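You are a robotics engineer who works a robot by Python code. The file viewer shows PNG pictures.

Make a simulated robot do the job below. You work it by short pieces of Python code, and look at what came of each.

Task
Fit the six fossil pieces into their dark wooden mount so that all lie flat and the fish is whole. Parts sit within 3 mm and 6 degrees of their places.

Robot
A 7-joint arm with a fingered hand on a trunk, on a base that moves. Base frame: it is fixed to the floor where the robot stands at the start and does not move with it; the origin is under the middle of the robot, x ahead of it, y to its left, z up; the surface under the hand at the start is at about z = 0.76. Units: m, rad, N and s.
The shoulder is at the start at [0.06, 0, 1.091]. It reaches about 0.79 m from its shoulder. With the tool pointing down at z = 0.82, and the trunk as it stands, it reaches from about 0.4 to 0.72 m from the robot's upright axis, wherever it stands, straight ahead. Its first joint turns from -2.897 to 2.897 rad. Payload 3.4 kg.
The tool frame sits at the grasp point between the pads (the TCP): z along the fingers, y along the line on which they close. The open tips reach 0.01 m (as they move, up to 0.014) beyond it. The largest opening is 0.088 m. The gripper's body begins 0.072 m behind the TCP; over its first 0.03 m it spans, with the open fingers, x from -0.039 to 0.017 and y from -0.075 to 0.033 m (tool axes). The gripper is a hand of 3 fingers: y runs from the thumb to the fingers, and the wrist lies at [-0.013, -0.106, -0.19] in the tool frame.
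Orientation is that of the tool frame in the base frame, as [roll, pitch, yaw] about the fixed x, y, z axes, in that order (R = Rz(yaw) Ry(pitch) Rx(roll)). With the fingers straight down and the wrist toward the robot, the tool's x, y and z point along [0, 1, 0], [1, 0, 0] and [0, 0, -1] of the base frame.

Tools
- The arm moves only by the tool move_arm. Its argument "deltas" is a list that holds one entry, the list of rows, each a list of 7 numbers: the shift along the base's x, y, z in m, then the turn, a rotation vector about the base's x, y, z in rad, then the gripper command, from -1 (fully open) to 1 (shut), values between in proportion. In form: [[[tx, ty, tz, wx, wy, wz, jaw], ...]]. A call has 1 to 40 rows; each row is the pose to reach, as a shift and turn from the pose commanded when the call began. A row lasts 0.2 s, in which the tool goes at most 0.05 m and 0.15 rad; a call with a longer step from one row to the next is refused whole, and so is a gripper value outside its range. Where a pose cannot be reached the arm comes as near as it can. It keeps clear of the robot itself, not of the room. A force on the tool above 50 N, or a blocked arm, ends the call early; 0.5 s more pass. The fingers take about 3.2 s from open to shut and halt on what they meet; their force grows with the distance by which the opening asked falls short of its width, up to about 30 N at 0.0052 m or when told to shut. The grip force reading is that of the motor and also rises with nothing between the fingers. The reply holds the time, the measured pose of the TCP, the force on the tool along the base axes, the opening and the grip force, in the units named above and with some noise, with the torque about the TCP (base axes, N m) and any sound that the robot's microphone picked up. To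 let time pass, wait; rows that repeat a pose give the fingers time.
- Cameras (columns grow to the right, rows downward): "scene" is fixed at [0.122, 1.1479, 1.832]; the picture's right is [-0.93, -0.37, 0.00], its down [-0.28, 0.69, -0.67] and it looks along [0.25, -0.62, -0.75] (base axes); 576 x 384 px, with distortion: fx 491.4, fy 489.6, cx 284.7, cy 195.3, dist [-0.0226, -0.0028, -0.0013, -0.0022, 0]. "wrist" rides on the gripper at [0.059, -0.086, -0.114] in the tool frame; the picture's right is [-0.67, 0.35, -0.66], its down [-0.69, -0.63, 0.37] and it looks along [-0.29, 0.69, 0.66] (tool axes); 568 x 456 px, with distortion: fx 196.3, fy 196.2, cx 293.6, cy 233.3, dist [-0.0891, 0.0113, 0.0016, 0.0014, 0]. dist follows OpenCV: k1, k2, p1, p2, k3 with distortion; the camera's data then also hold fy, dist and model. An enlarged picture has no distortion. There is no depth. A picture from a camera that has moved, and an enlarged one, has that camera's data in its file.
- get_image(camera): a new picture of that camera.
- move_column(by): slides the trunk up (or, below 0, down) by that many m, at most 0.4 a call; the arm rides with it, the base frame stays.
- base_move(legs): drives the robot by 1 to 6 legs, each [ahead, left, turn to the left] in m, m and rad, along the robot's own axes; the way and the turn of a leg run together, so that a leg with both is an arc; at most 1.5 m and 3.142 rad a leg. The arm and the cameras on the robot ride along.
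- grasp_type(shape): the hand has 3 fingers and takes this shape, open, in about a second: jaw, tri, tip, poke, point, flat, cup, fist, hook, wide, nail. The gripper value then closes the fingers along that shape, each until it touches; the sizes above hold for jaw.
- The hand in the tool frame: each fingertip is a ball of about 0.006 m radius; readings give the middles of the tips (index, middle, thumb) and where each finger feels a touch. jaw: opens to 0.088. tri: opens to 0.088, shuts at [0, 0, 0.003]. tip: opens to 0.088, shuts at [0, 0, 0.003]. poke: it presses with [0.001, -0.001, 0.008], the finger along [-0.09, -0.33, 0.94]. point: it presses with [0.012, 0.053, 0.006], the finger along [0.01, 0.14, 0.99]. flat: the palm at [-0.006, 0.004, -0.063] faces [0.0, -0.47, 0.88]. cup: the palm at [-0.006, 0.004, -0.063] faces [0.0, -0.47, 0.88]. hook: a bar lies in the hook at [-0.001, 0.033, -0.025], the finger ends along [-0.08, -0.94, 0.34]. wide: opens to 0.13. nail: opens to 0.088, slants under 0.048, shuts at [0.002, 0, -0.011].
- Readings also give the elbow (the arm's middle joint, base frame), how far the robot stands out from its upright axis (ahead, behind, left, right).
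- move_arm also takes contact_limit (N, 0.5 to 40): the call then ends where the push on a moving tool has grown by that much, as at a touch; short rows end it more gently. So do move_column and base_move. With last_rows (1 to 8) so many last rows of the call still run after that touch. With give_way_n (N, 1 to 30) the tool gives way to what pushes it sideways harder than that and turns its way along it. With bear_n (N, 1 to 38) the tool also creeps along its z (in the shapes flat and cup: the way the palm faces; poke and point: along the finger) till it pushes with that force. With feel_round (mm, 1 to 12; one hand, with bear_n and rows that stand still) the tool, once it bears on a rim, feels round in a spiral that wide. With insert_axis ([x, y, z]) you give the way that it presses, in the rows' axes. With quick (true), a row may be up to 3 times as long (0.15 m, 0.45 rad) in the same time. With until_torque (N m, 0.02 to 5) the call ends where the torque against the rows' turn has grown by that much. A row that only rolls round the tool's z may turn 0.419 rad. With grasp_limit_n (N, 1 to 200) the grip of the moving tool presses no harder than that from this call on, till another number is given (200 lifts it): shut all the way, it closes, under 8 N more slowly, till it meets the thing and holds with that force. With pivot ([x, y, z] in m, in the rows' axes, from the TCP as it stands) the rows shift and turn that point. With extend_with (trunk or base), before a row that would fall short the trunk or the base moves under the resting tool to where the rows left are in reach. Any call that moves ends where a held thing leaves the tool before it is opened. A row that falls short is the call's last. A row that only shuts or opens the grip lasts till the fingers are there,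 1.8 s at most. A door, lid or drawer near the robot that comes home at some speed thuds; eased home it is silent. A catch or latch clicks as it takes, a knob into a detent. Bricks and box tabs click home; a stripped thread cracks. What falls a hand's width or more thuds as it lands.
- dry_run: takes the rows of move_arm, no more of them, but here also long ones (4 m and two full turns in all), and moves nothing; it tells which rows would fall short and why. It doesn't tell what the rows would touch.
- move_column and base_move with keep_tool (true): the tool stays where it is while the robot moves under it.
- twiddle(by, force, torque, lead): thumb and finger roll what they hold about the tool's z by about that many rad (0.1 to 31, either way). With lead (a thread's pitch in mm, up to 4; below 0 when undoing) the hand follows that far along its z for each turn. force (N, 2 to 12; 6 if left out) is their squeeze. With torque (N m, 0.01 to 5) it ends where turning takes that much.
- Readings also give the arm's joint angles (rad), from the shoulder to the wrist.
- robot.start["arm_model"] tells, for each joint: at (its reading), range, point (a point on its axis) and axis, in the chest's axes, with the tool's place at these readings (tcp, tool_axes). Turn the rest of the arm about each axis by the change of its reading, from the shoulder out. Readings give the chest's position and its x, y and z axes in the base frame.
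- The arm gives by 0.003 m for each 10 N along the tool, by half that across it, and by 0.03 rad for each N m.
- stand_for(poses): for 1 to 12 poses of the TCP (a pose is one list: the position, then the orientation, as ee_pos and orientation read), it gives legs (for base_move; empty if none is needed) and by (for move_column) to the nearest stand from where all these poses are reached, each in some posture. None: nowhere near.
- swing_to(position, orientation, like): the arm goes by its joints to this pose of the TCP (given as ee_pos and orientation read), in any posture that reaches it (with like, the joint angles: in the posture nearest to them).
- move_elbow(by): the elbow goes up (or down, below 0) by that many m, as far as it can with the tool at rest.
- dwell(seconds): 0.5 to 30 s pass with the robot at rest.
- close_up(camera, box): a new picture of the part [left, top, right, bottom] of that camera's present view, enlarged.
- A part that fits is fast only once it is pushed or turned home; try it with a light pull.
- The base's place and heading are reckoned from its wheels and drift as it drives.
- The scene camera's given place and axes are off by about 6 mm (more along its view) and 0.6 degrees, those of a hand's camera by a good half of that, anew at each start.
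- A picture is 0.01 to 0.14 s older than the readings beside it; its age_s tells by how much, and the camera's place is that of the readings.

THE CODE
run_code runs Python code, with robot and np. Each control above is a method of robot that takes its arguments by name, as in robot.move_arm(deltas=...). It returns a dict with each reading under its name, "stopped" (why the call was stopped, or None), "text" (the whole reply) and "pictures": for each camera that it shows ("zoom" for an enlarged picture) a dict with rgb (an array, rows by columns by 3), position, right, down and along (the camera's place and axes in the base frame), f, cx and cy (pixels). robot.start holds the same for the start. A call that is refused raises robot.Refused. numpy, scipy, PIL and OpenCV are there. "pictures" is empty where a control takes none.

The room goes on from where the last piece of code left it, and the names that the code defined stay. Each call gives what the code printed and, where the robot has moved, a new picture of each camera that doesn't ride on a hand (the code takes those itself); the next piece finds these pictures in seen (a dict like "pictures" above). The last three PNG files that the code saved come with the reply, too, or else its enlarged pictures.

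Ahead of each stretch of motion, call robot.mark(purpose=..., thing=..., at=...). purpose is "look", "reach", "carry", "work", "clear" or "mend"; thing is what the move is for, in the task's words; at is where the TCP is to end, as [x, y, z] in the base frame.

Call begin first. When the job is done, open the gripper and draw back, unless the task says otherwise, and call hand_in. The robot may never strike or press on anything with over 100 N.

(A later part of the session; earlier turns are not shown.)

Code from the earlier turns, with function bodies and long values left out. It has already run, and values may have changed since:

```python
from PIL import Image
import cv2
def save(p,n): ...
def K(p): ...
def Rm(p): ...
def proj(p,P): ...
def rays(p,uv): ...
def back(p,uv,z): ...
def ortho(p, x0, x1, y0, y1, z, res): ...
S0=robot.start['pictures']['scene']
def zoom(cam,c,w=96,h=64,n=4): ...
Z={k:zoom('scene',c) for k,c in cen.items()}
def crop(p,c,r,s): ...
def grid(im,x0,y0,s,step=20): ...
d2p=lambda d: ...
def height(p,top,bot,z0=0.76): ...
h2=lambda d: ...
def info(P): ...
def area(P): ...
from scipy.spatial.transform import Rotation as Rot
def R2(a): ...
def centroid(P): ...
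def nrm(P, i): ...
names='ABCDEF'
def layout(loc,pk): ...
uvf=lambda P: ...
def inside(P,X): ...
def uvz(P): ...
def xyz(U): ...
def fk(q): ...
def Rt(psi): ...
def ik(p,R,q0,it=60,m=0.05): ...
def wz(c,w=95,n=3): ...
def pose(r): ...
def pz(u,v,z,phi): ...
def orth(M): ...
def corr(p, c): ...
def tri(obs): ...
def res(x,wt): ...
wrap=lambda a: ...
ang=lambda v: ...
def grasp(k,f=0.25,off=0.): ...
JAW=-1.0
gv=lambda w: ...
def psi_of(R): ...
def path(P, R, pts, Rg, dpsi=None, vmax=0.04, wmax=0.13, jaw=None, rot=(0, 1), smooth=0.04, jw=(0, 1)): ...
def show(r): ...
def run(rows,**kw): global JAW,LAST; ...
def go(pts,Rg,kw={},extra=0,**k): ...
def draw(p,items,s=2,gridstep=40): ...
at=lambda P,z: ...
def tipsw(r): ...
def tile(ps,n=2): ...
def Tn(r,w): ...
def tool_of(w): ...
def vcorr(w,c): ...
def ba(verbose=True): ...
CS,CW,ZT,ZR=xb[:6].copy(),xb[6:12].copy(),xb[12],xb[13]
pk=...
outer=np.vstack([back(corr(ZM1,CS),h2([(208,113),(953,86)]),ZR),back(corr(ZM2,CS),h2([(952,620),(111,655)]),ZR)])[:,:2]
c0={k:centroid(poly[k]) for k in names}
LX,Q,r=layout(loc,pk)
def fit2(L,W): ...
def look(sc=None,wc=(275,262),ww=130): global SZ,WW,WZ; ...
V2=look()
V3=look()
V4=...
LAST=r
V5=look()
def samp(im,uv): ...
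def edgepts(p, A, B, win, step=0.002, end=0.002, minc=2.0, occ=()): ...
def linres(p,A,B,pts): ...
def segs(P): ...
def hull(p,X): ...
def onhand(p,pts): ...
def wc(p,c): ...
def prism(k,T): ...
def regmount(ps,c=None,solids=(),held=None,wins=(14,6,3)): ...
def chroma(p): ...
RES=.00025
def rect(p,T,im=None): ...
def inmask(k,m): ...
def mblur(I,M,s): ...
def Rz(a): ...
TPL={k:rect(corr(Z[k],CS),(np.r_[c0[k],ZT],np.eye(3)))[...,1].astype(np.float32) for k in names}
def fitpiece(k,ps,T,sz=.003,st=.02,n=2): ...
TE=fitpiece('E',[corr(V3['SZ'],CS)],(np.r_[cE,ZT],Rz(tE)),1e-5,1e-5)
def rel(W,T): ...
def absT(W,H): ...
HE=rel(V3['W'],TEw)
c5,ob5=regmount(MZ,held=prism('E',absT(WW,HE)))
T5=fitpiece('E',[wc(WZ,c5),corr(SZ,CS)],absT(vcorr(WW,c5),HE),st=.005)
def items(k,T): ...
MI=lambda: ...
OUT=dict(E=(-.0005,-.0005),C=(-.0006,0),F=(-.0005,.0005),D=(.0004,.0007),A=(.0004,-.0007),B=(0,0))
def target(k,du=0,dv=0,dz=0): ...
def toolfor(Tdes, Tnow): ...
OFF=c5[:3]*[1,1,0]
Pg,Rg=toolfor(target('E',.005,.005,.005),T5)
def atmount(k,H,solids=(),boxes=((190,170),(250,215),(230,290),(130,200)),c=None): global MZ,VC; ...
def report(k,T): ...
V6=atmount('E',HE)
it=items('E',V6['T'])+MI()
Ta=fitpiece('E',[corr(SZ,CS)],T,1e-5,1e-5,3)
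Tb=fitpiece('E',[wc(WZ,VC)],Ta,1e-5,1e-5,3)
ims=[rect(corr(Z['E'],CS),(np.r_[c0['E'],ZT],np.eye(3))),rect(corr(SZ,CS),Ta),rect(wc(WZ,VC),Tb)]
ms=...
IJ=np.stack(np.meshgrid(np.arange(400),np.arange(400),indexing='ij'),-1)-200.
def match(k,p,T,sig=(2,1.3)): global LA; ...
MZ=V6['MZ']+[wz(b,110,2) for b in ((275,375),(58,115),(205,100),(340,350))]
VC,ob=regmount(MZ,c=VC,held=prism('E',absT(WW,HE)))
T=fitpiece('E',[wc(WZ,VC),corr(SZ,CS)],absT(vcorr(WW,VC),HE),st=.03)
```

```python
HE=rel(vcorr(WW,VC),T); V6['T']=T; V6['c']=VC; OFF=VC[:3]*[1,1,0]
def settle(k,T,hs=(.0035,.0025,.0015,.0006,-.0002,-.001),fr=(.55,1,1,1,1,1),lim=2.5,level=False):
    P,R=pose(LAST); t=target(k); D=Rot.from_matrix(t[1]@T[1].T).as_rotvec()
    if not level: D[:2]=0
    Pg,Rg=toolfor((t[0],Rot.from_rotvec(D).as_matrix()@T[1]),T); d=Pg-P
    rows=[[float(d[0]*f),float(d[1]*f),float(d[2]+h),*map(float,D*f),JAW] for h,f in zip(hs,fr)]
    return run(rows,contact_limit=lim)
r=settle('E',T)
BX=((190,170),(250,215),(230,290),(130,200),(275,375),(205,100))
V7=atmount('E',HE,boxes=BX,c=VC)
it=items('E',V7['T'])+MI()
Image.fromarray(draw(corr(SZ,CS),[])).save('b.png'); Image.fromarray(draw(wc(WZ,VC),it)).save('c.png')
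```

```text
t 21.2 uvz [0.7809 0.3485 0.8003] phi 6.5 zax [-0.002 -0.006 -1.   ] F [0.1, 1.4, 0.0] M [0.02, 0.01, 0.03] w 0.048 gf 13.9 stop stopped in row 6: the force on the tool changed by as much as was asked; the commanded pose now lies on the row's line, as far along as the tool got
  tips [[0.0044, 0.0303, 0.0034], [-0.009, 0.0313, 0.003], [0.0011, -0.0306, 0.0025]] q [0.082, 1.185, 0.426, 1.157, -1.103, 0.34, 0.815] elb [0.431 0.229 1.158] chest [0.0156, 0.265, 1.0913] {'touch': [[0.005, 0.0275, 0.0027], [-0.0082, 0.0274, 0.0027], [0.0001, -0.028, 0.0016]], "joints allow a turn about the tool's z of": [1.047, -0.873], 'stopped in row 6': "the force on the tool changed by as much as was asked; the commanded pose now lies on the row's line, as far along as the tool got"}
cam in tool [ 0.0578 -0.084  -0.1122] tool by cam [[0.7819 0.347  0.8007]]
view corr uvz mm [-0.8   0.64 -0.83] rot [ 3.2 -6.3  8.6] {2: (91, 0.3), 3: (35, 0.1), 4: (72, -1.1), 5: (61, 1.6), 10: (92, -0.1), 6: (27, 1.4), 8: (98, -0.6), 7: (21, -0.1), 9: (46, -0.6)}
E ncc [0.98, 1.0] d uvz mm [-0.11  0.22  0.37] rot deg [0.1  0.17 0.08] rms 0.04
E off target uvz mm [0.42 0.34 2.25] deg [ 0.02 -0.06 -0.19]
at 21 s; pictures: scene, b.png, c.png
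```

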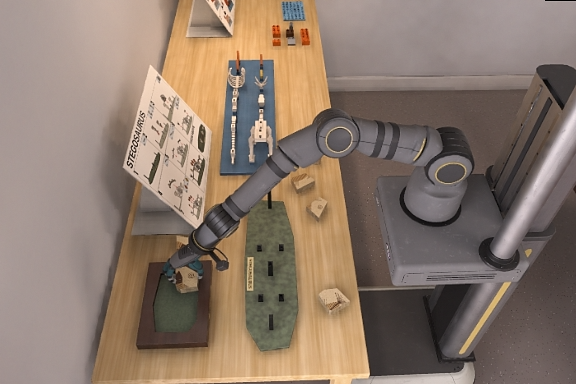

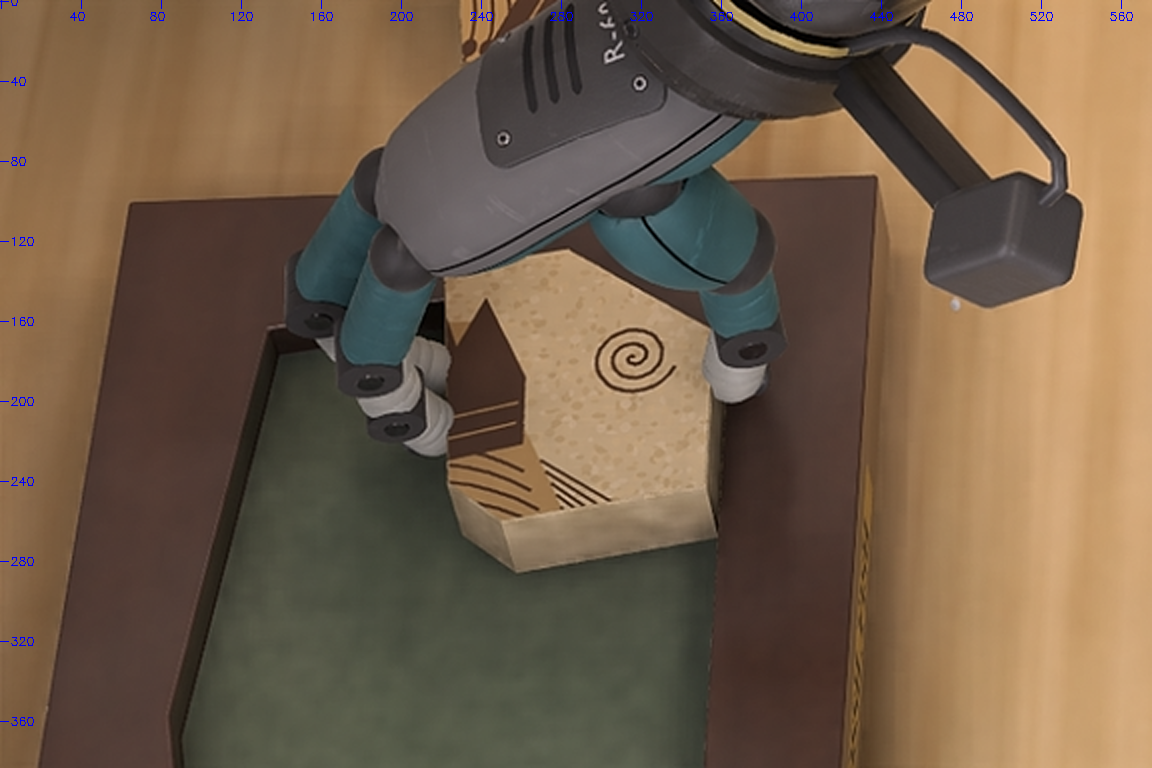

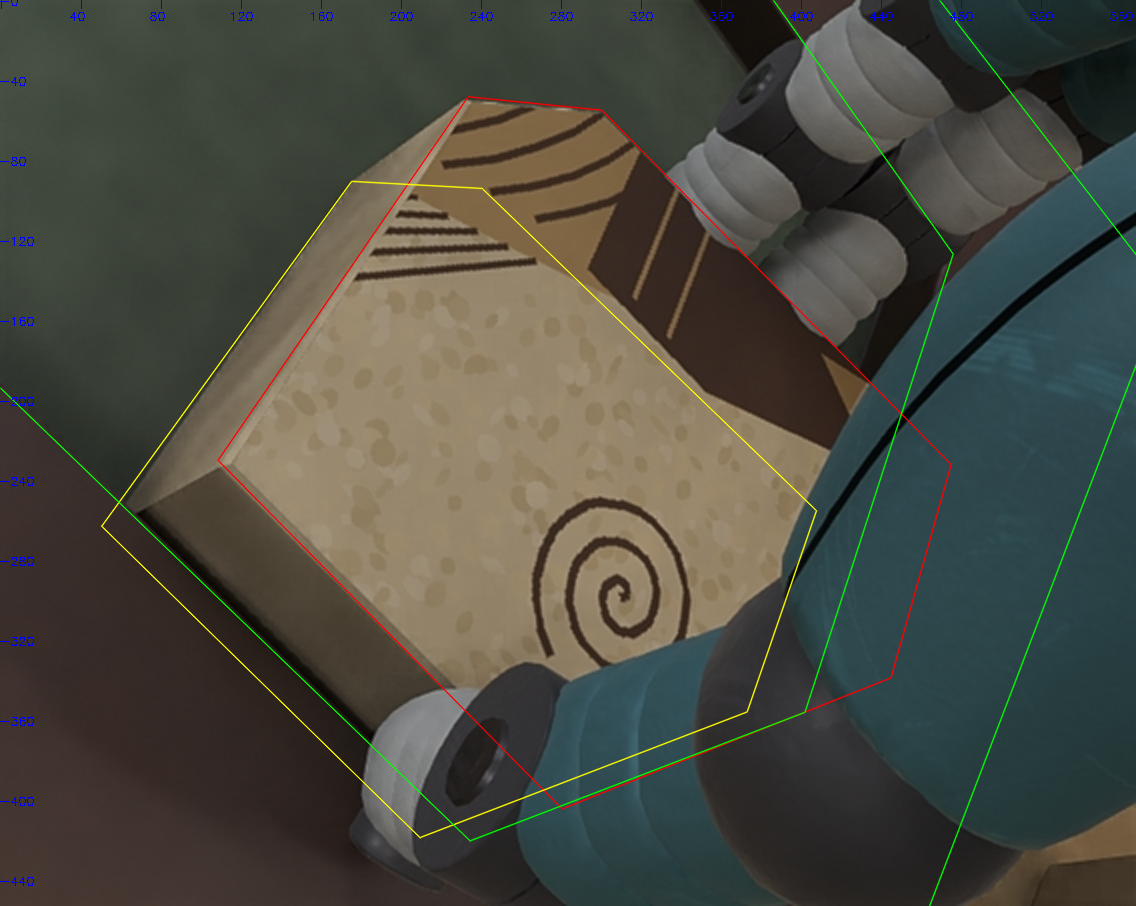

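```python
P,R=pose(LAST)
robot.mark(purpose='clear',thing='fossil piece with the jaw',at=(P+[0,0,.04]).round(4).tolist())
r=run([[0,0,0,0,0,0,gv(.064)]])
V8=atmount('E',(HE[0]+[0,0,.002],HE[1]),boxes=BX,c=VC)
it=items('E',V8['T'])+MI()
Image.fromarray(draw(corr(SZ,CS),[])).save('b.png'); Image.fromarray(draw(wc(WZ,VC),it)).save('c.png')
```

```text
t 22.3 uvz [0.7811 0.3491 0.7984] phi 6.4 zax [-0.001 -0.006 -1.   ] F [-0.9, 0.3, 0.3] M [0.0, -0.05, 0.03] w 0.0638 gf 0.0 stop None
  tips [[0.0052, 0.0385, 0.003], [-0.0096, 0.0372, 0.0033], [0.0012, -0.0388, 0.003]] q [0.079, 1.187, 0.422, 1.155, -1.105, 0.339, 0.82] elb [0.431 0.229 1.158] chest [0.0156, 0.2649, 1.0913] {'mean force': [-0.27, 0.04, 0.1], "joints allow a turn about the tool's z of": [1.047, -0.873]}
cam in tool [ 0.0595 -0.0842 -0.1129] tool by cam [[0.782  0.3498 0.7995]]
view corr uvz mm [-0.8  -1.67 -0.25] rot [ 2.4 -5.4  6.8] {2: (88, 0.3), 3: (36, 0.3), 4: (72, -1.1), 5: (61, 1.6), 10: (92, -0.1), 6: (27, 1.4), 8: (98, -0.5), 7: (22, -0.1), 9: (46, -0.6)}
E ncc [0.98, 1.0] d uvz mm [-0.11 -0.25  3.01] rot deg [0.12 0.24 0.21] rms 0.04
E off target uvz mm [0.51 0.34 2.22] deg [ 0.03 -0.04 -0.11]
at 22 s; pictures: scene, b.png, c.png
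```

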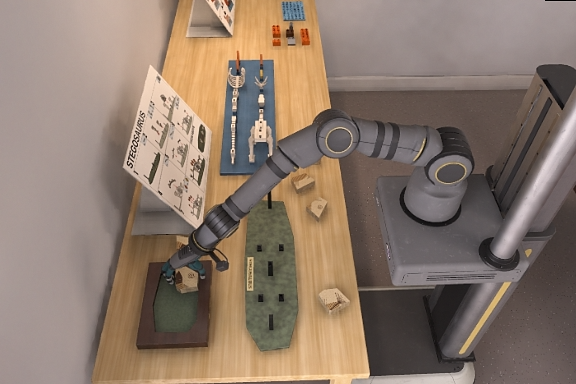

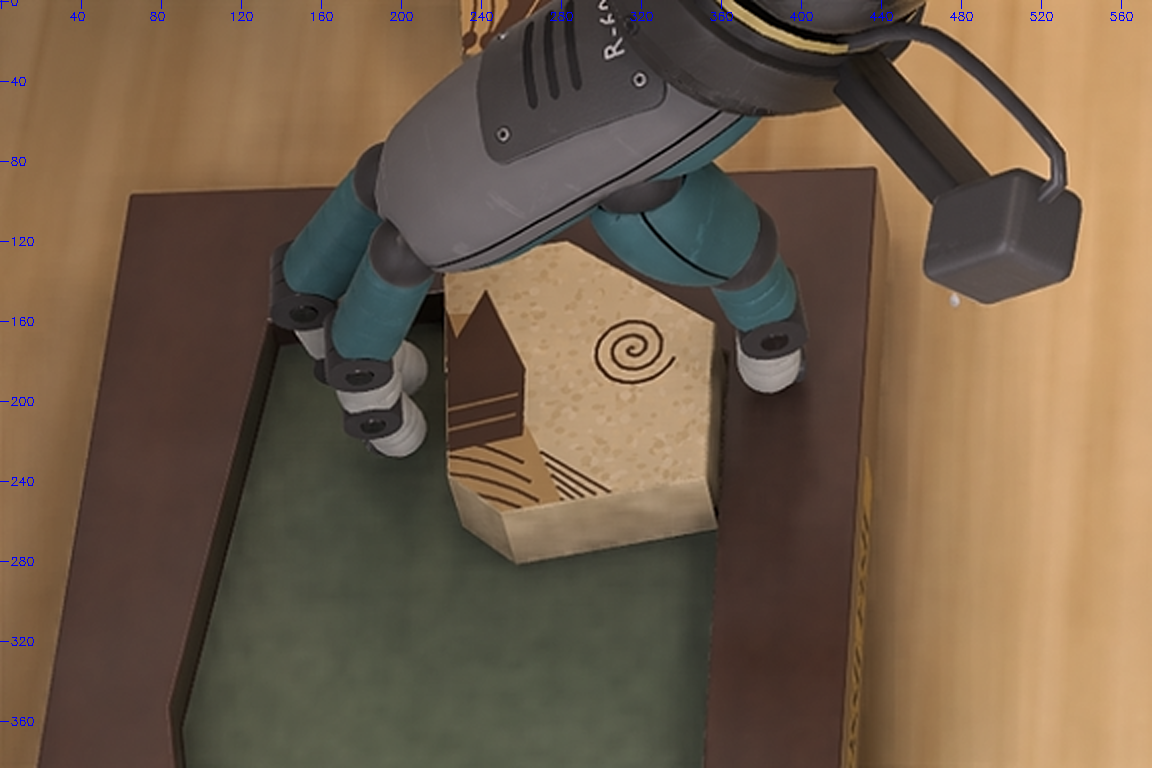

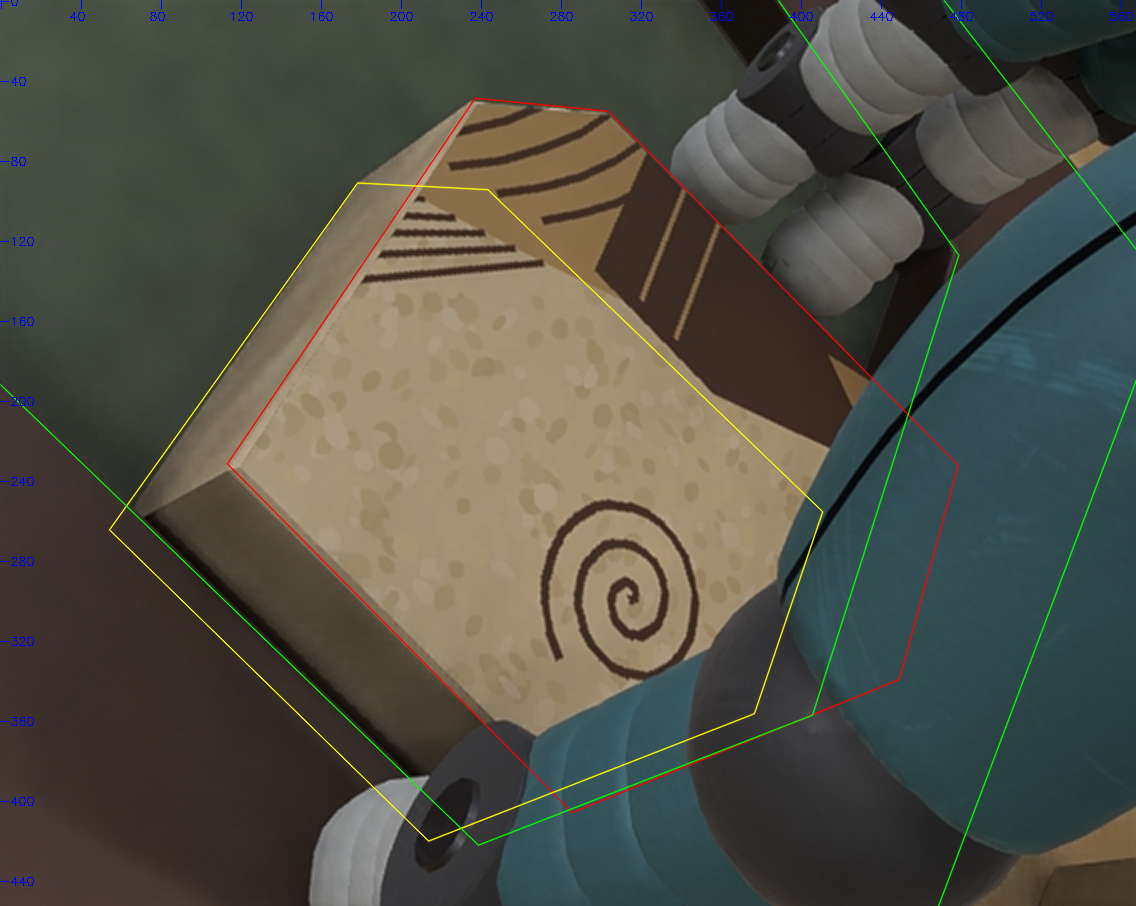

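```python
def sweep(pa,pb,c,r,zs):
    out=[]
    for z in zs:
        ims=[]
        for p in (pa,pb):
            o=ortho(p,c[0]-r,c[0]+r,c[1]-r,c[1]+r,z,.00025).astype(np.float32).mean(2); ims.append(cv2.GaussianBlur(o,(0,0),2.5)/cv2.GaussianBlur(o,(0,0),12))
        out.append(np.corrcoef(ims[0].ravel(),ims[1].ravel())[0,1])
    return zs[np.argmax(out)].round(4),np.max(out).round(2)
SZ2=zoom('scene',(176,305),n=8); wq=wz((190,190),140,8)
for u,v in ((.79,.41),(.80,.44),(.82,.42)): print(sweep(corr(SZ2,CS),wc(wq,VC),xyz([u,v,0])[0],.014,np.arange(.774,.788,.0002)))
print(ZR)
def bright(p,g=2.2): q=dict(p); q['rgb']=(255*(p['rgb']/255.)**(1/g)).astype(np.uint8); return q
wq2=wz((235,150),95,6); wq3=wz((235,255),80,6)
Image.fromarray(draw(bright(wc(wq2,VC)),[(at(pk,ZR-.01),(255,255,0),0),(at(pk,ZR),(255,0,0),0)])).save('a.png')
Image.fromarray(draw(bright(wc(wq3,VC),1.6),[])).save('b.png')
```

```text
(np.float64(0.7796), np.float64(0.91))
(np.float64(0.7798), np.float64(0.91))
(np.float64(0.78), np.float64(0.92))
0.789555231376167
at 22 s; pictures: a.png, b.png
```

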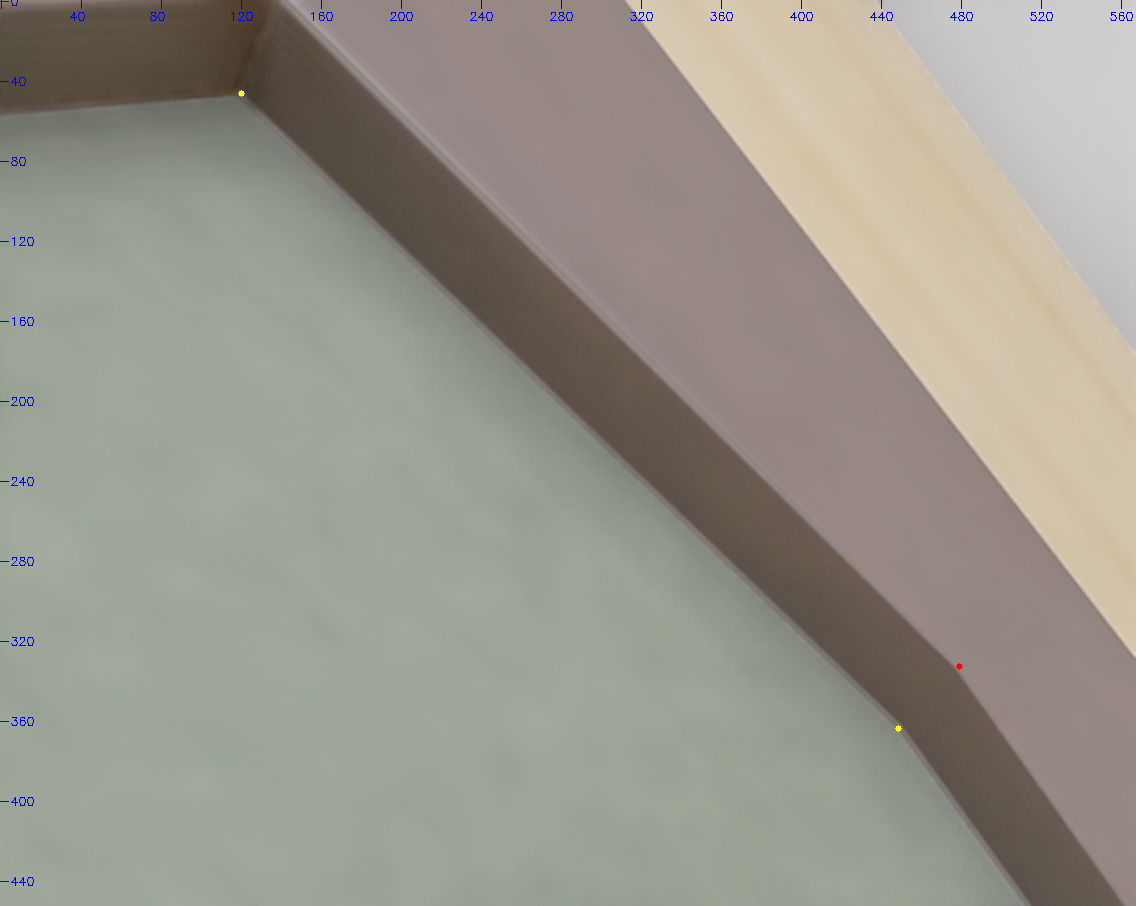

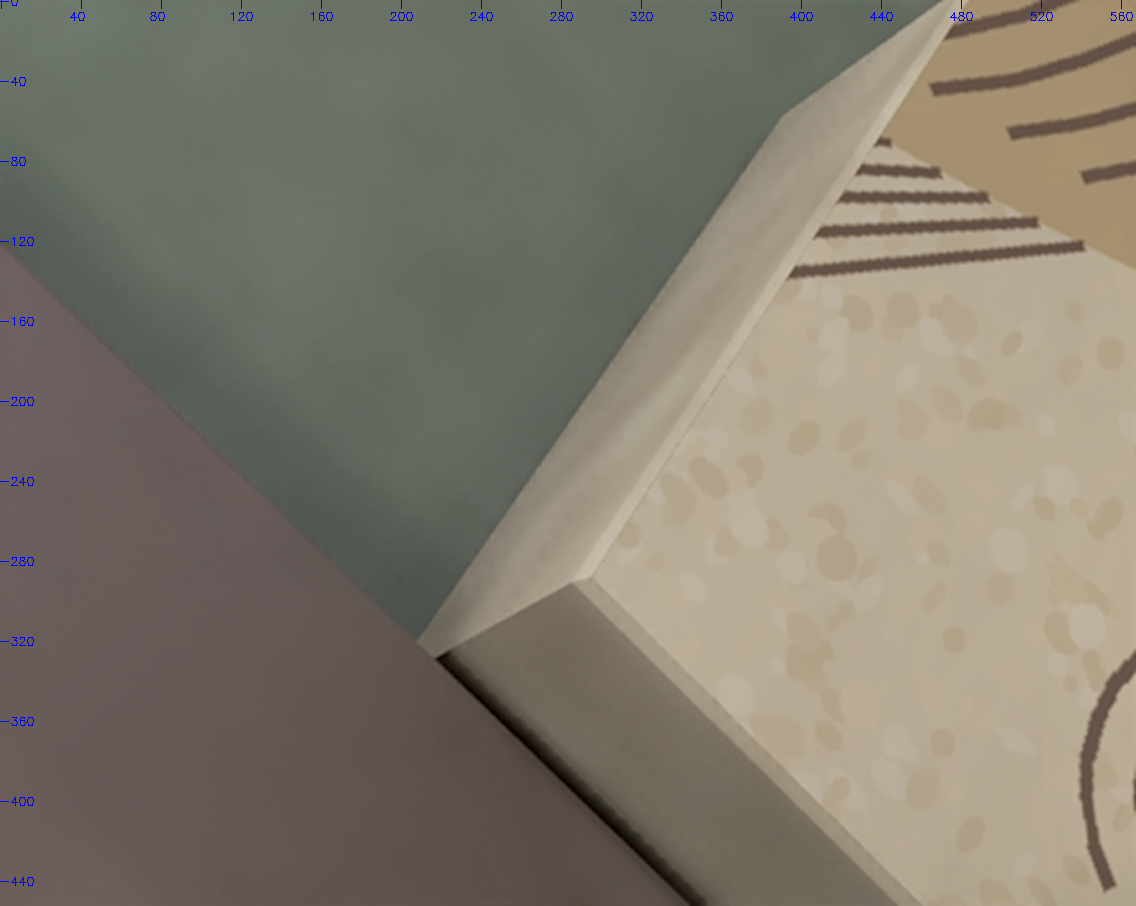

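```python
ZS=ZR+.0122
def target(k,du=0,dv=0,dz=0):
    i=names.index(k); return np.r_[LX[3*i:3*i+2],ZS]+xyz([du+OUT[k][0],dv+OUT[k][1],dz])[0],Rz(LX[3*i+2])
PL={'E':V8['T']}
OFF=xyz([-.0005,-.0008,0])[0]
def onscene(k,T):
    p=corr(zoom('scene',proj(corr(S0,CS),T[0])[0]),CS); return fitpiece(k,[p],T,1e-5,1e-5),p
home={k:(np.r_[c0[k],ZT],np.eye(3)) for k in names}
def gpose(T,g,dz=-.0004): return T[0]+T[1]@np.r_[g[0],dz],Rt(g[1]+ang(T[1][:,0]))
TC,p=onscene('C',home['C']); gC=grasp('C',.25,.001); print(gC)
Pg,Rg=gpose(TC,gC); Pg=Pg-OFF
P,R=pose(LAST)
rows=path(P,R,[P+[0,0,.045],xyz([.66,.215,.908])[0],xyz([.515,.052,.908])[0],Pg+[0,0,.06],Pg+[0,0,.028]],Rg,vmax=.04,rot=(.1,.9),smooth=.035)
dr=robot.dry_run(deltas=[rows+[[*(Pg-P),*rows[-1][3:]]]]); print(len(rows),dr['text'])
if 'every row' in dr['text'] and np.linalg.norm(TC[0]-home['C'][0])<.002:
    robot.mark(purpose='reach',thing='fossil piece with the belly',at=Pg.round(4).tolist())
    r=run(rows); V9=look()
    it=items('C',TC)+[(tipsw(LAST),(0,0,255),0)]
    Image.fromarray(draw(corr(SZ,CS),it)).save('b.png'); Image.fromarray(draw(corr(WZ,CW),it)).save('c.png')
else: Image.fromarray(draw(p,items('C',TC))).save('b.png')
```

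```text
C ncc [0.99] d uvz mm [-0.01 -0.01  0.  ] rot deg [-0.    0.    0.01] rms 0.01
(array([0.00140757, 0.00010012]), np.float64(-0.7165777280831539), np.float64(0.04492696280872316), array([23.3, 24.5, 35.2, 29.2]), np.float64(8.4))
16 every row is in reach
fingertips at the last pose, as now bent (base frame): [[0.469, 0.178, 0.781], [0.46, 0.167, 0.781], [0.408, 0.225, 0.781]]
t 26.2 uvz [0.4792 0.009  0.8125] phi -63.8 zax [ 0.004  0.002 -1.   ] F [-0.3, 0.6, 0.1] M [0.02, -0.01, 0.05] w 0.0633 gf 0.0 stop None
  tips [[0.0052, 0.0385, 0.003], [-0.0096, 0.0372, 0.0033], [0.0004, -0.0389, 0.0031]] q [0.452, 0.555, -0.07, 2.332, -2.297, 0.429, 2.871] elb [0.329 0.164 1.293] chest [0.0164, 0.2653, 1.0906] {"joints allow a turn about the tool's z of": [3.142, -0.349]}
cam in tool [ 0.0598 -0.0866 -0.1127] tool by cam [[0.4792 0.0105 0.8135]]
at 26 s; pictures: scene, b.png, c.png
```

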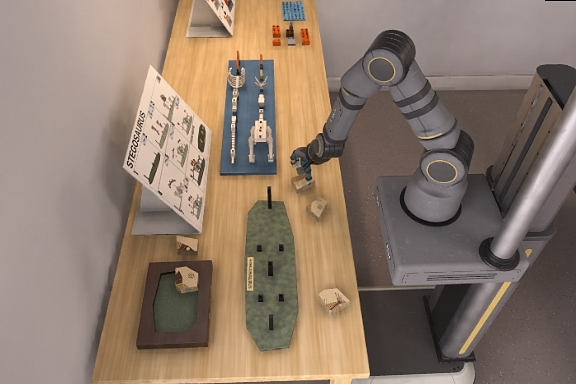

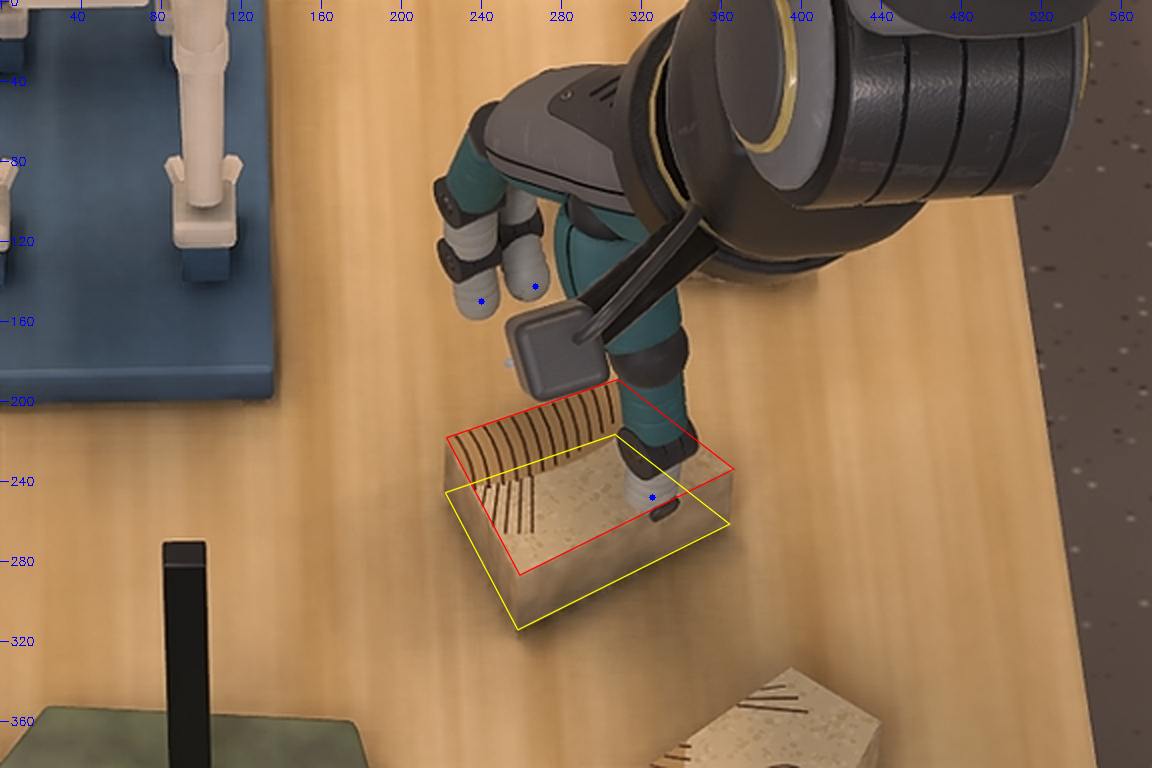

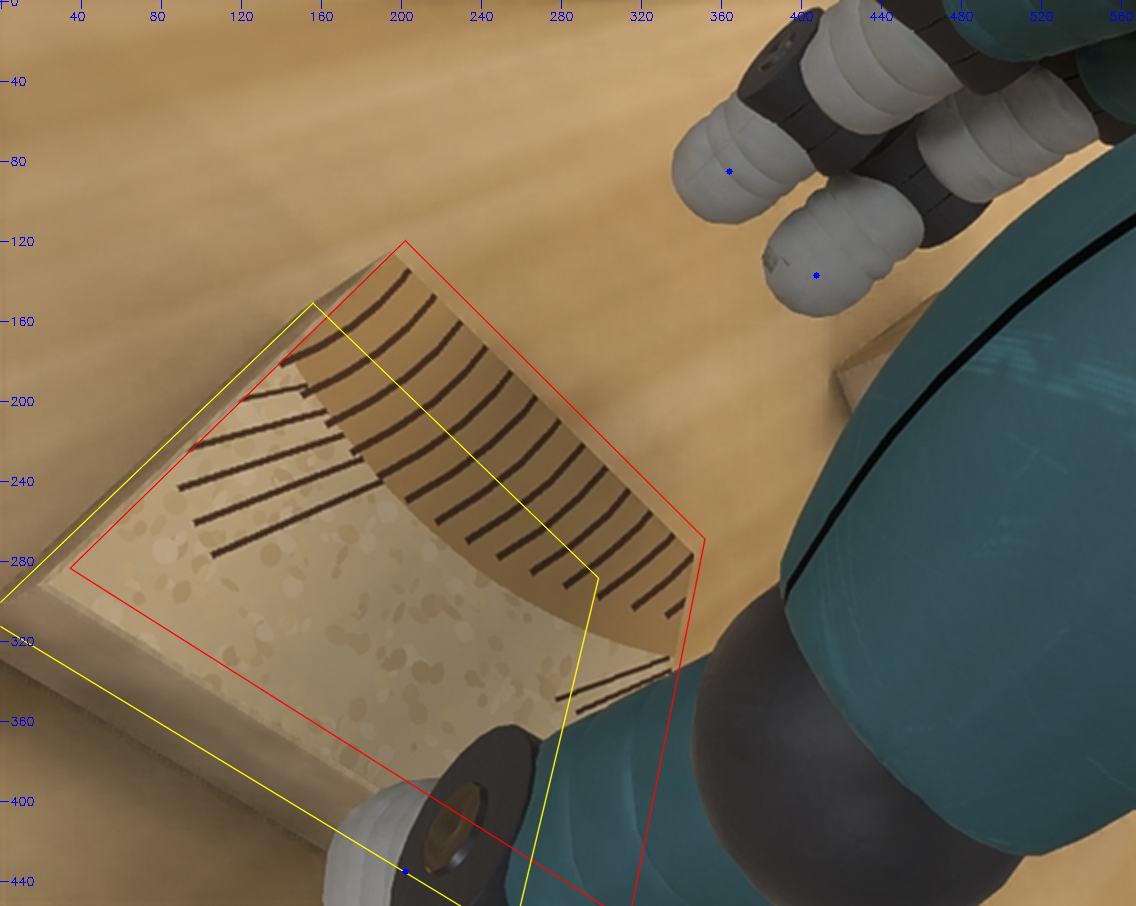

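```python
TCw=fitpiece('C',[corr(WZ,CW)],TC,.002,.004); print(np.linalg.svd(LA)[1])
def regrip(k,Tw,g,dz=-.001):
    # grasp pose in the readings' frame from the wrist camera's view of the piece
    Pc,Rc=tool_of(WW); P,R=pose(LAST); Pg,Rg=gpose((Tw[0],Rz(ang(Tw[1][:,0]))),g,dz)
    return P+(Pg-Pc),Rg
Pg2,Rg2=regrip('C',TCw,gC); print(uvz(Pg),uvz(Pg2))
if np.linalg.norm(Pg2-Pg)<.006 and abs(Pg2[2]-Pg[2])<.002:
    P,R=pose(LAST); rows=path(P,R,[Pg2],Rg2,vmax=.014); rows.append(rows[-1][:6]+[JAW]); rows.append(rows[-1][:6]+[1.0])
    r=run(rows); V10=look()
    T=fitpiece('C',[corr(WZ,CW)],TCw,.002,.004); HC=rel(WW,T); print(HC[0])
    it=items('C',T)+[(tipsw(LAST),(0,0,255),0)]
    Image.fromarray(draw(corr(SZ,CS),[])).save('b.png'); Image.fromarray(draw(corr(WZ,CW),it)).save('c.png')
```

```text
C ncc [0.97] d uvz mm [-0.75  2.4   0.37] rot deg [ 0.02 -0.04 -0.31] rms 0.02
[1.0037214  0.99876833]
[[0.47928903 0.01011649 0.78319925]] [[0.47804862 0.01022213 0.78192161]]
t 29.2 uvz [0.4788 0.0106 0.7811] phi -64.6 zax [-0.006 -0.003 -1.   ] F [0.1, 0.4, 0.6] M [-0.05, 0.01, -0.02] w 0.0389 gf 14.3 stop None
  tips [[0.0047, 0.0238, 0.0031], [-0.0092, 0.0251, 0.0034], [-0.0007, -0.029, 0.0025]] q [0.597, 0.684, 0.08, 2.283, -2.311, 0.543, 2.855] elb [0.34  0.133 1.27 ] chest [0.0165, 0.2652, 1.0908] {'mean force': [-0.06, -0.17, -0.02], 'touch': [[0.0042, 0.0215, 0.0031], [-0.0092, 0.0212, 0.0029], [0.0002, -0.0246, 0.002]], "joints allow a turn about the tool's z of": [3.142, -0.349]}
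cam in tool [ 0.0591 -0.0866 -0.1127] tool by cam [[0.4783 0.0118 0.7822]]
C ncc [0.96] d uvz mm [-0.76  1.31 -0.25] rot deg [ 0.03 -0.03  0.27] rms 0.02
[-0.001424   -0.00253932 -0.00154016]
at 29 s; pictures: scene, b.png, c.png
```

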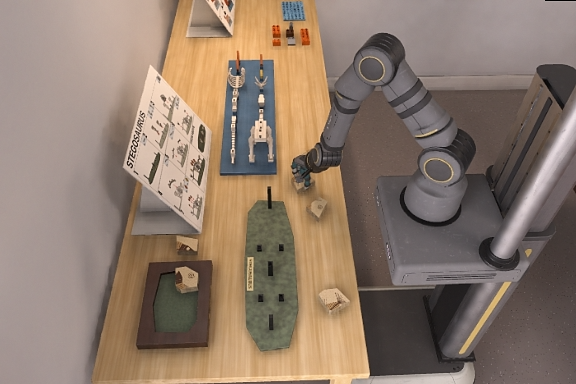

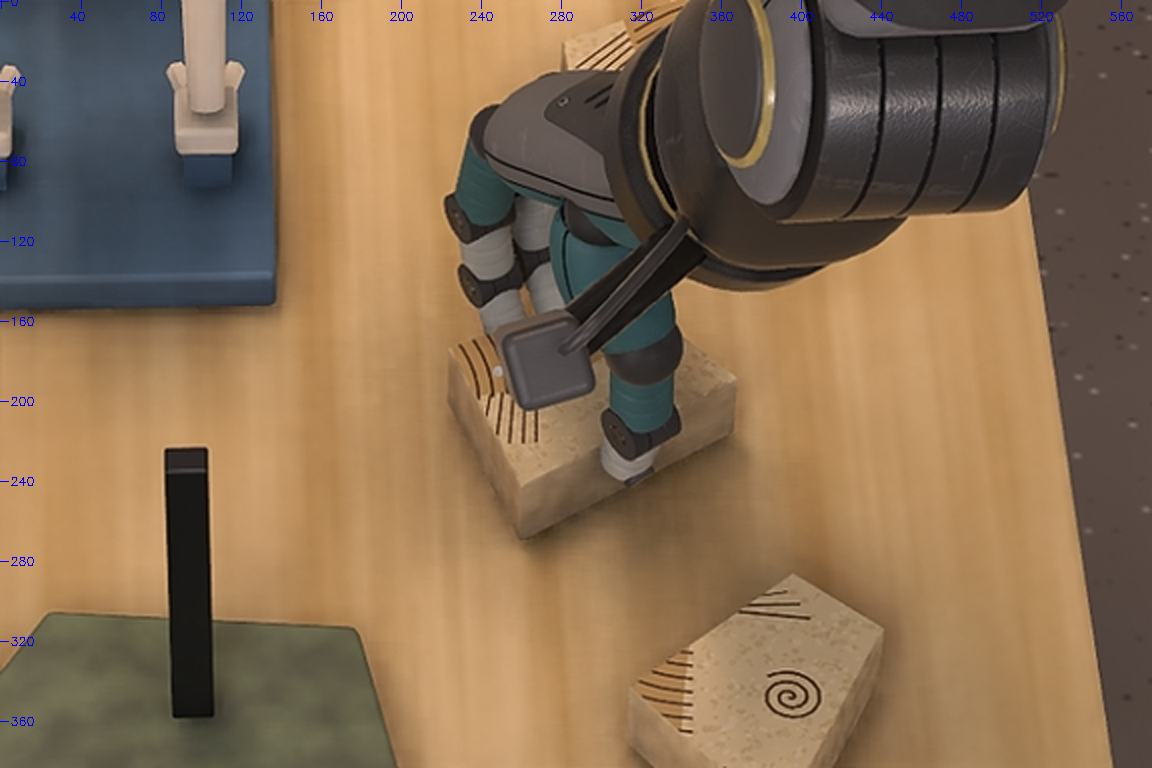

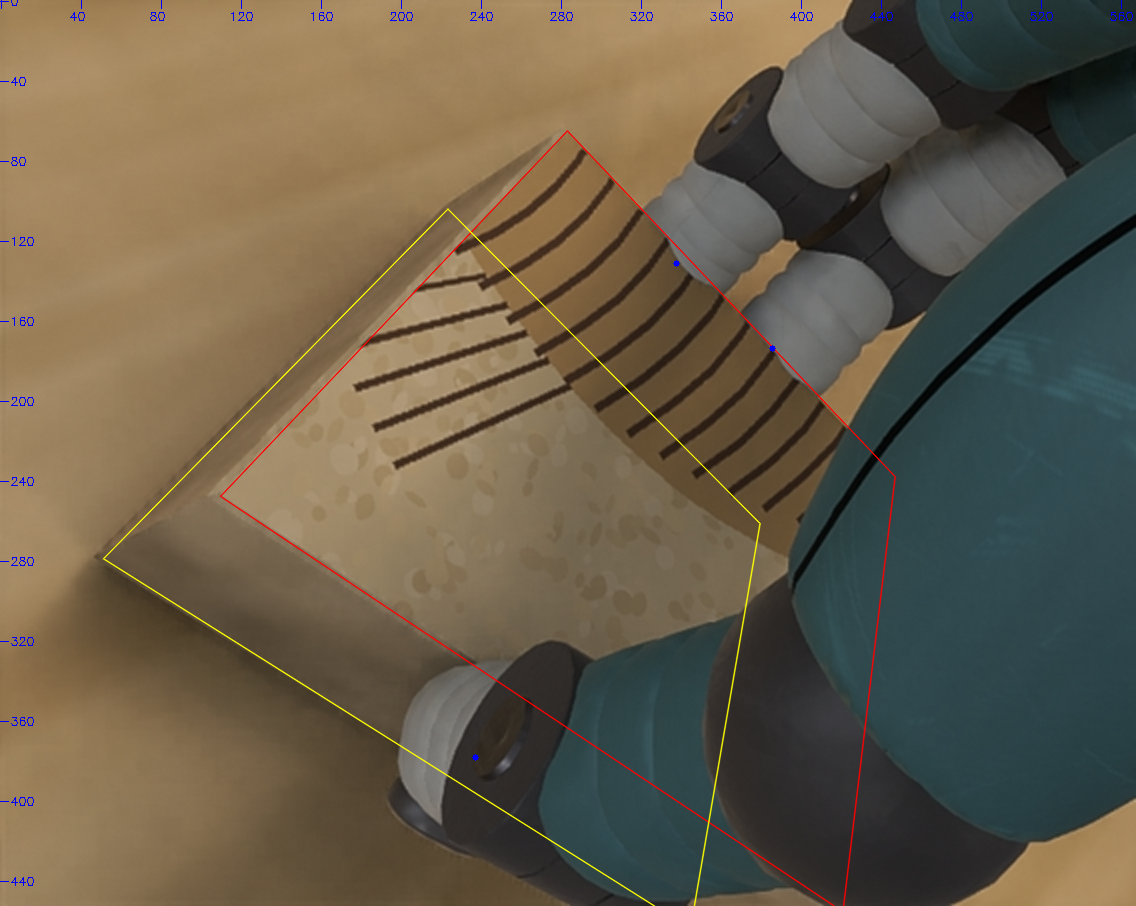

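```python
def carry(k,H,via,off,dpsi=None,rot=(.12,.8),hov=.045,lift=.06,go_=True):
    T=absT(WW,H); T=(T[0]+OFF+(pose(LAST)[0]-tool_of(WW)[0]),T[1])
    Pg,Rg=toolfor(target(k,*off),T); P,R=pose(LAST)
    rows=path(P,R,([P+[0,0,lift]] if lift else [])+[xyz(v)[0] for v in via]+[Pg+[0,0,hov+.02],Pg+[0,0,.024]],Rg,dpsi=dpsi,vmax=.04,rot=rot,smooth=.03)
    e=rows[-1]; rows+=[[e[0],e[1],e[2]-d,*e[3:]] for d in (.008,.016,.022,.024)]
    dr=robot.dry_run(deltas=[rows]); print(len(rows),uvz(Pg),dr['text'])
    if 'every row' in dr['text'] and go_:
        robot.mark(purpose='carry',thing=NAME[k],at=toolfor(target(k),T)[0].round(4).tolist()); return run(rows)
NAME=dict(E='fossil piece with the jaw',C='fossil piece with the belly',F='fossil piece with the tail',D='fossil piece above the tail',A='fossil piece with the eye',B='fossil piece with the back fin')
r=carry('C',HC,[(.50,.04,.92),(.66,.25,.92)],(.005,.005,.005),lift=.07)
if r:
    V11=atmount('C',HC,solids=[prism(k,T) for k,T in PL.items()],boxes=((220,180),(270,215),(240,310),(170,230),(320,375),(235,125),(110,170)))
    it=items('C',V11['T'])+MI()+items('E',PL['E'])
    Image.fromarray(draw(wc(WW,VC),it)).save('a.png'); Image.fromarray(draw(corr(SZ,CS),it)).save('b.png')
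```

```text
22 [[0.77954631 0.41482074 0.80520183]] every row is in reach
fingertips at the last pose, as now bent (base frame): [[0.573, 0.702, 0.803], [0.578, 0.689, 0.803], [0.525, 0.68, 0.804]]
t 34.1 uvz [0.7801 0.4156 0.8065] phi -4.7 zax [ 0.004 -0.006 -1.   ] F [0.3, -0.9, -1.1] M [0.0, -0.02, -0.01] w 0.0387 gf 13.8 stop None
  tips [[0.0038, 0.024, 0.0032], [-0.01, 0.0239, 0.0032], [-0.0018, -0.0276, 0.0019]] q [-0.11, 1.237, 0.431, 1.026, -1.257, 0.56, 1.211] elb [0.43  0.28  1.147] chest [0.0165, 0.2652, 1.0905] {'touch': [[0.0055, 0.021, 0.0037], [-0.0097, 0.0203, 0.0028], [-0.0006, -0.0241, 0.002]], "joints allow a turn about the tool's z of": [0.524, -1.047]}
cam in tool [ 0.0585 -0.0853 -0.1128] tool by cam [[0.7798 0.4152 0.8075]]
view corr uvz mm [-0.48 -1.04 -1.01] rot [ 1.6 -3.4  4.5] {3: (25, 2.3), 4: (106, -0.7), 5: (73, 1.2), 9: (166, 0.1), 10: (109, -0.2), 2: (39, 2.2), 8: (112, -0.2), 7: (35, -0.1)}
C ncc [0.98, 0.99] d uvz mm [-0.91 -0.4   0.55] rot deg [0.13 0.19 0.53] rms 0.05
C off target uvz mm [4.36 4.72 6.79] deg [ 0.19 -0.13  0.68]
at 34 s; pictures: scene, a.png, b.png
```

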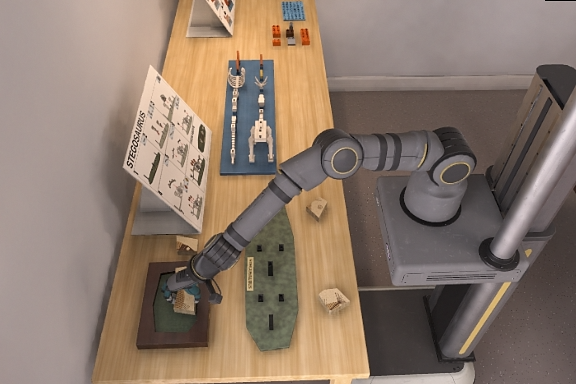

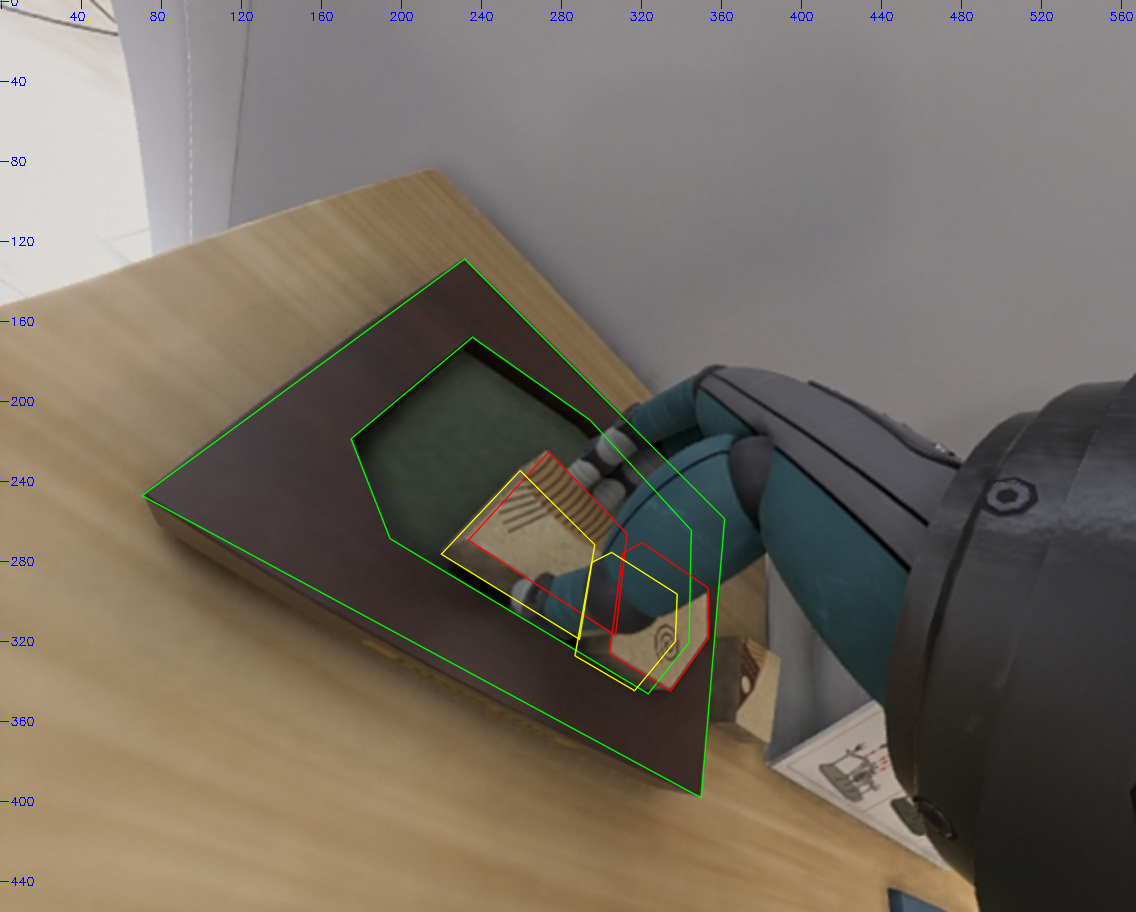

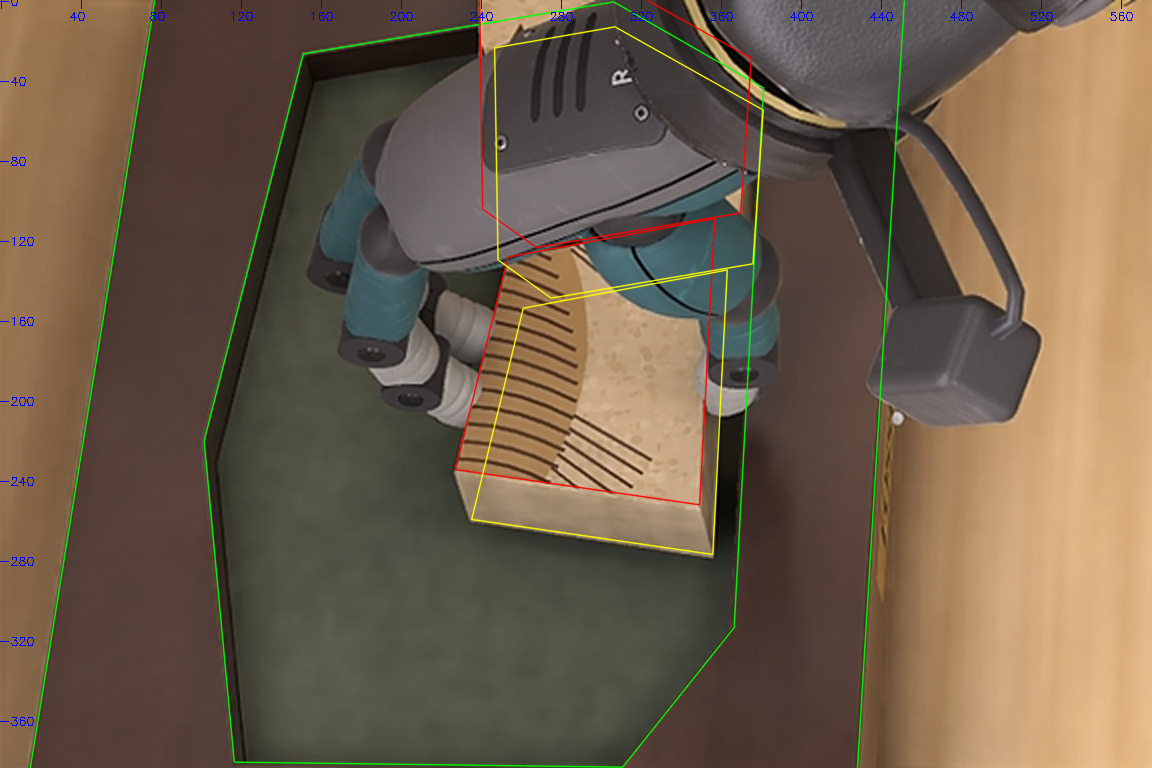

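```python
HC=rel(vcorr(WW,VC),V11['T'])
r=settle('C',V11['T'],hs=(.005,.0035,.002,.001,.0001,-.0007))
BXC=((220,180),(270,215),(240,310),(170,230),(320,375),(235,125),(110,170))
V12=atmount('C',HC,solids=[prism(k,T) for k,T in PL.items()],boxes=BXC,c=VC)
Image.fromarray(draw(corr(SZ,CS),[])).save('b.png'); Image.fromarray(draw(bright(wz((290,300),130),1.4),[])).save('c.png')
```

```text
t 36.2 uvz [0.776  0.4103 0.7992] phi -5.3 zax [ 0.001 -0.005 -1.   ] F [0.5, 0.0, 0.6] M [-0.03, 0.02, 0.01] w 0.038 gf 14.0 stop stopped in row 6: the force on the tool changed by as much as was asked; the commanded pose now lies on the row's line, as far along as the tool got
  tips [[0.0038, 0.024, 0.0032], [-0.01, 0.0239, 0.0032], [-0.0003, -0.028, 0.0032]] q [-0.11, 1.229, 0.407, 1.059, -1.271, 0.541, 1.255] elb [0.435 0.279 1.147] chest [0.0164, 0.2651, 1.0905] {'touch': [[0.0048, 0.0206, 0.0026], [-0.01, 0.0204, 0.0028], [-0.0007, -0.0252, 0.0035]], "joints allow a turn about the tool's z of": [0.524, -1.047], 'stopped in row 6': "the force on the tool changed by as much as was asked; the commanded pose now lies on the row's line, as far along as the tool got"}
cam in tool [ 0.0603 -0.0853 -0.1124] tool by cam [[0.7762 0.4117 0.7998]]
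view corr uvz mm [-1.09 -2.51  0.38] rot [ 0.3 -2.   2.7] {3: (25, 2.1), 4: (105, -0.7), 5: (79, 1.3), 9: (159, 0.1), 10: (112, -0.4), 6: (5, 1.1), 8: (128, 0.0), 7: (31, -0.2)}
C ncc [0.98, 0.99] d uvz mm [-0.08  0.18 -0.13] rot deg [ 0.05 -0.09 -0.28] rms 0.07
C off target uvz mm [ 0.04 -0.01  0.38] deg [ 0.28 -0.07 -0.11]
at 36 s; pictures: scene, b.png, c.png
```

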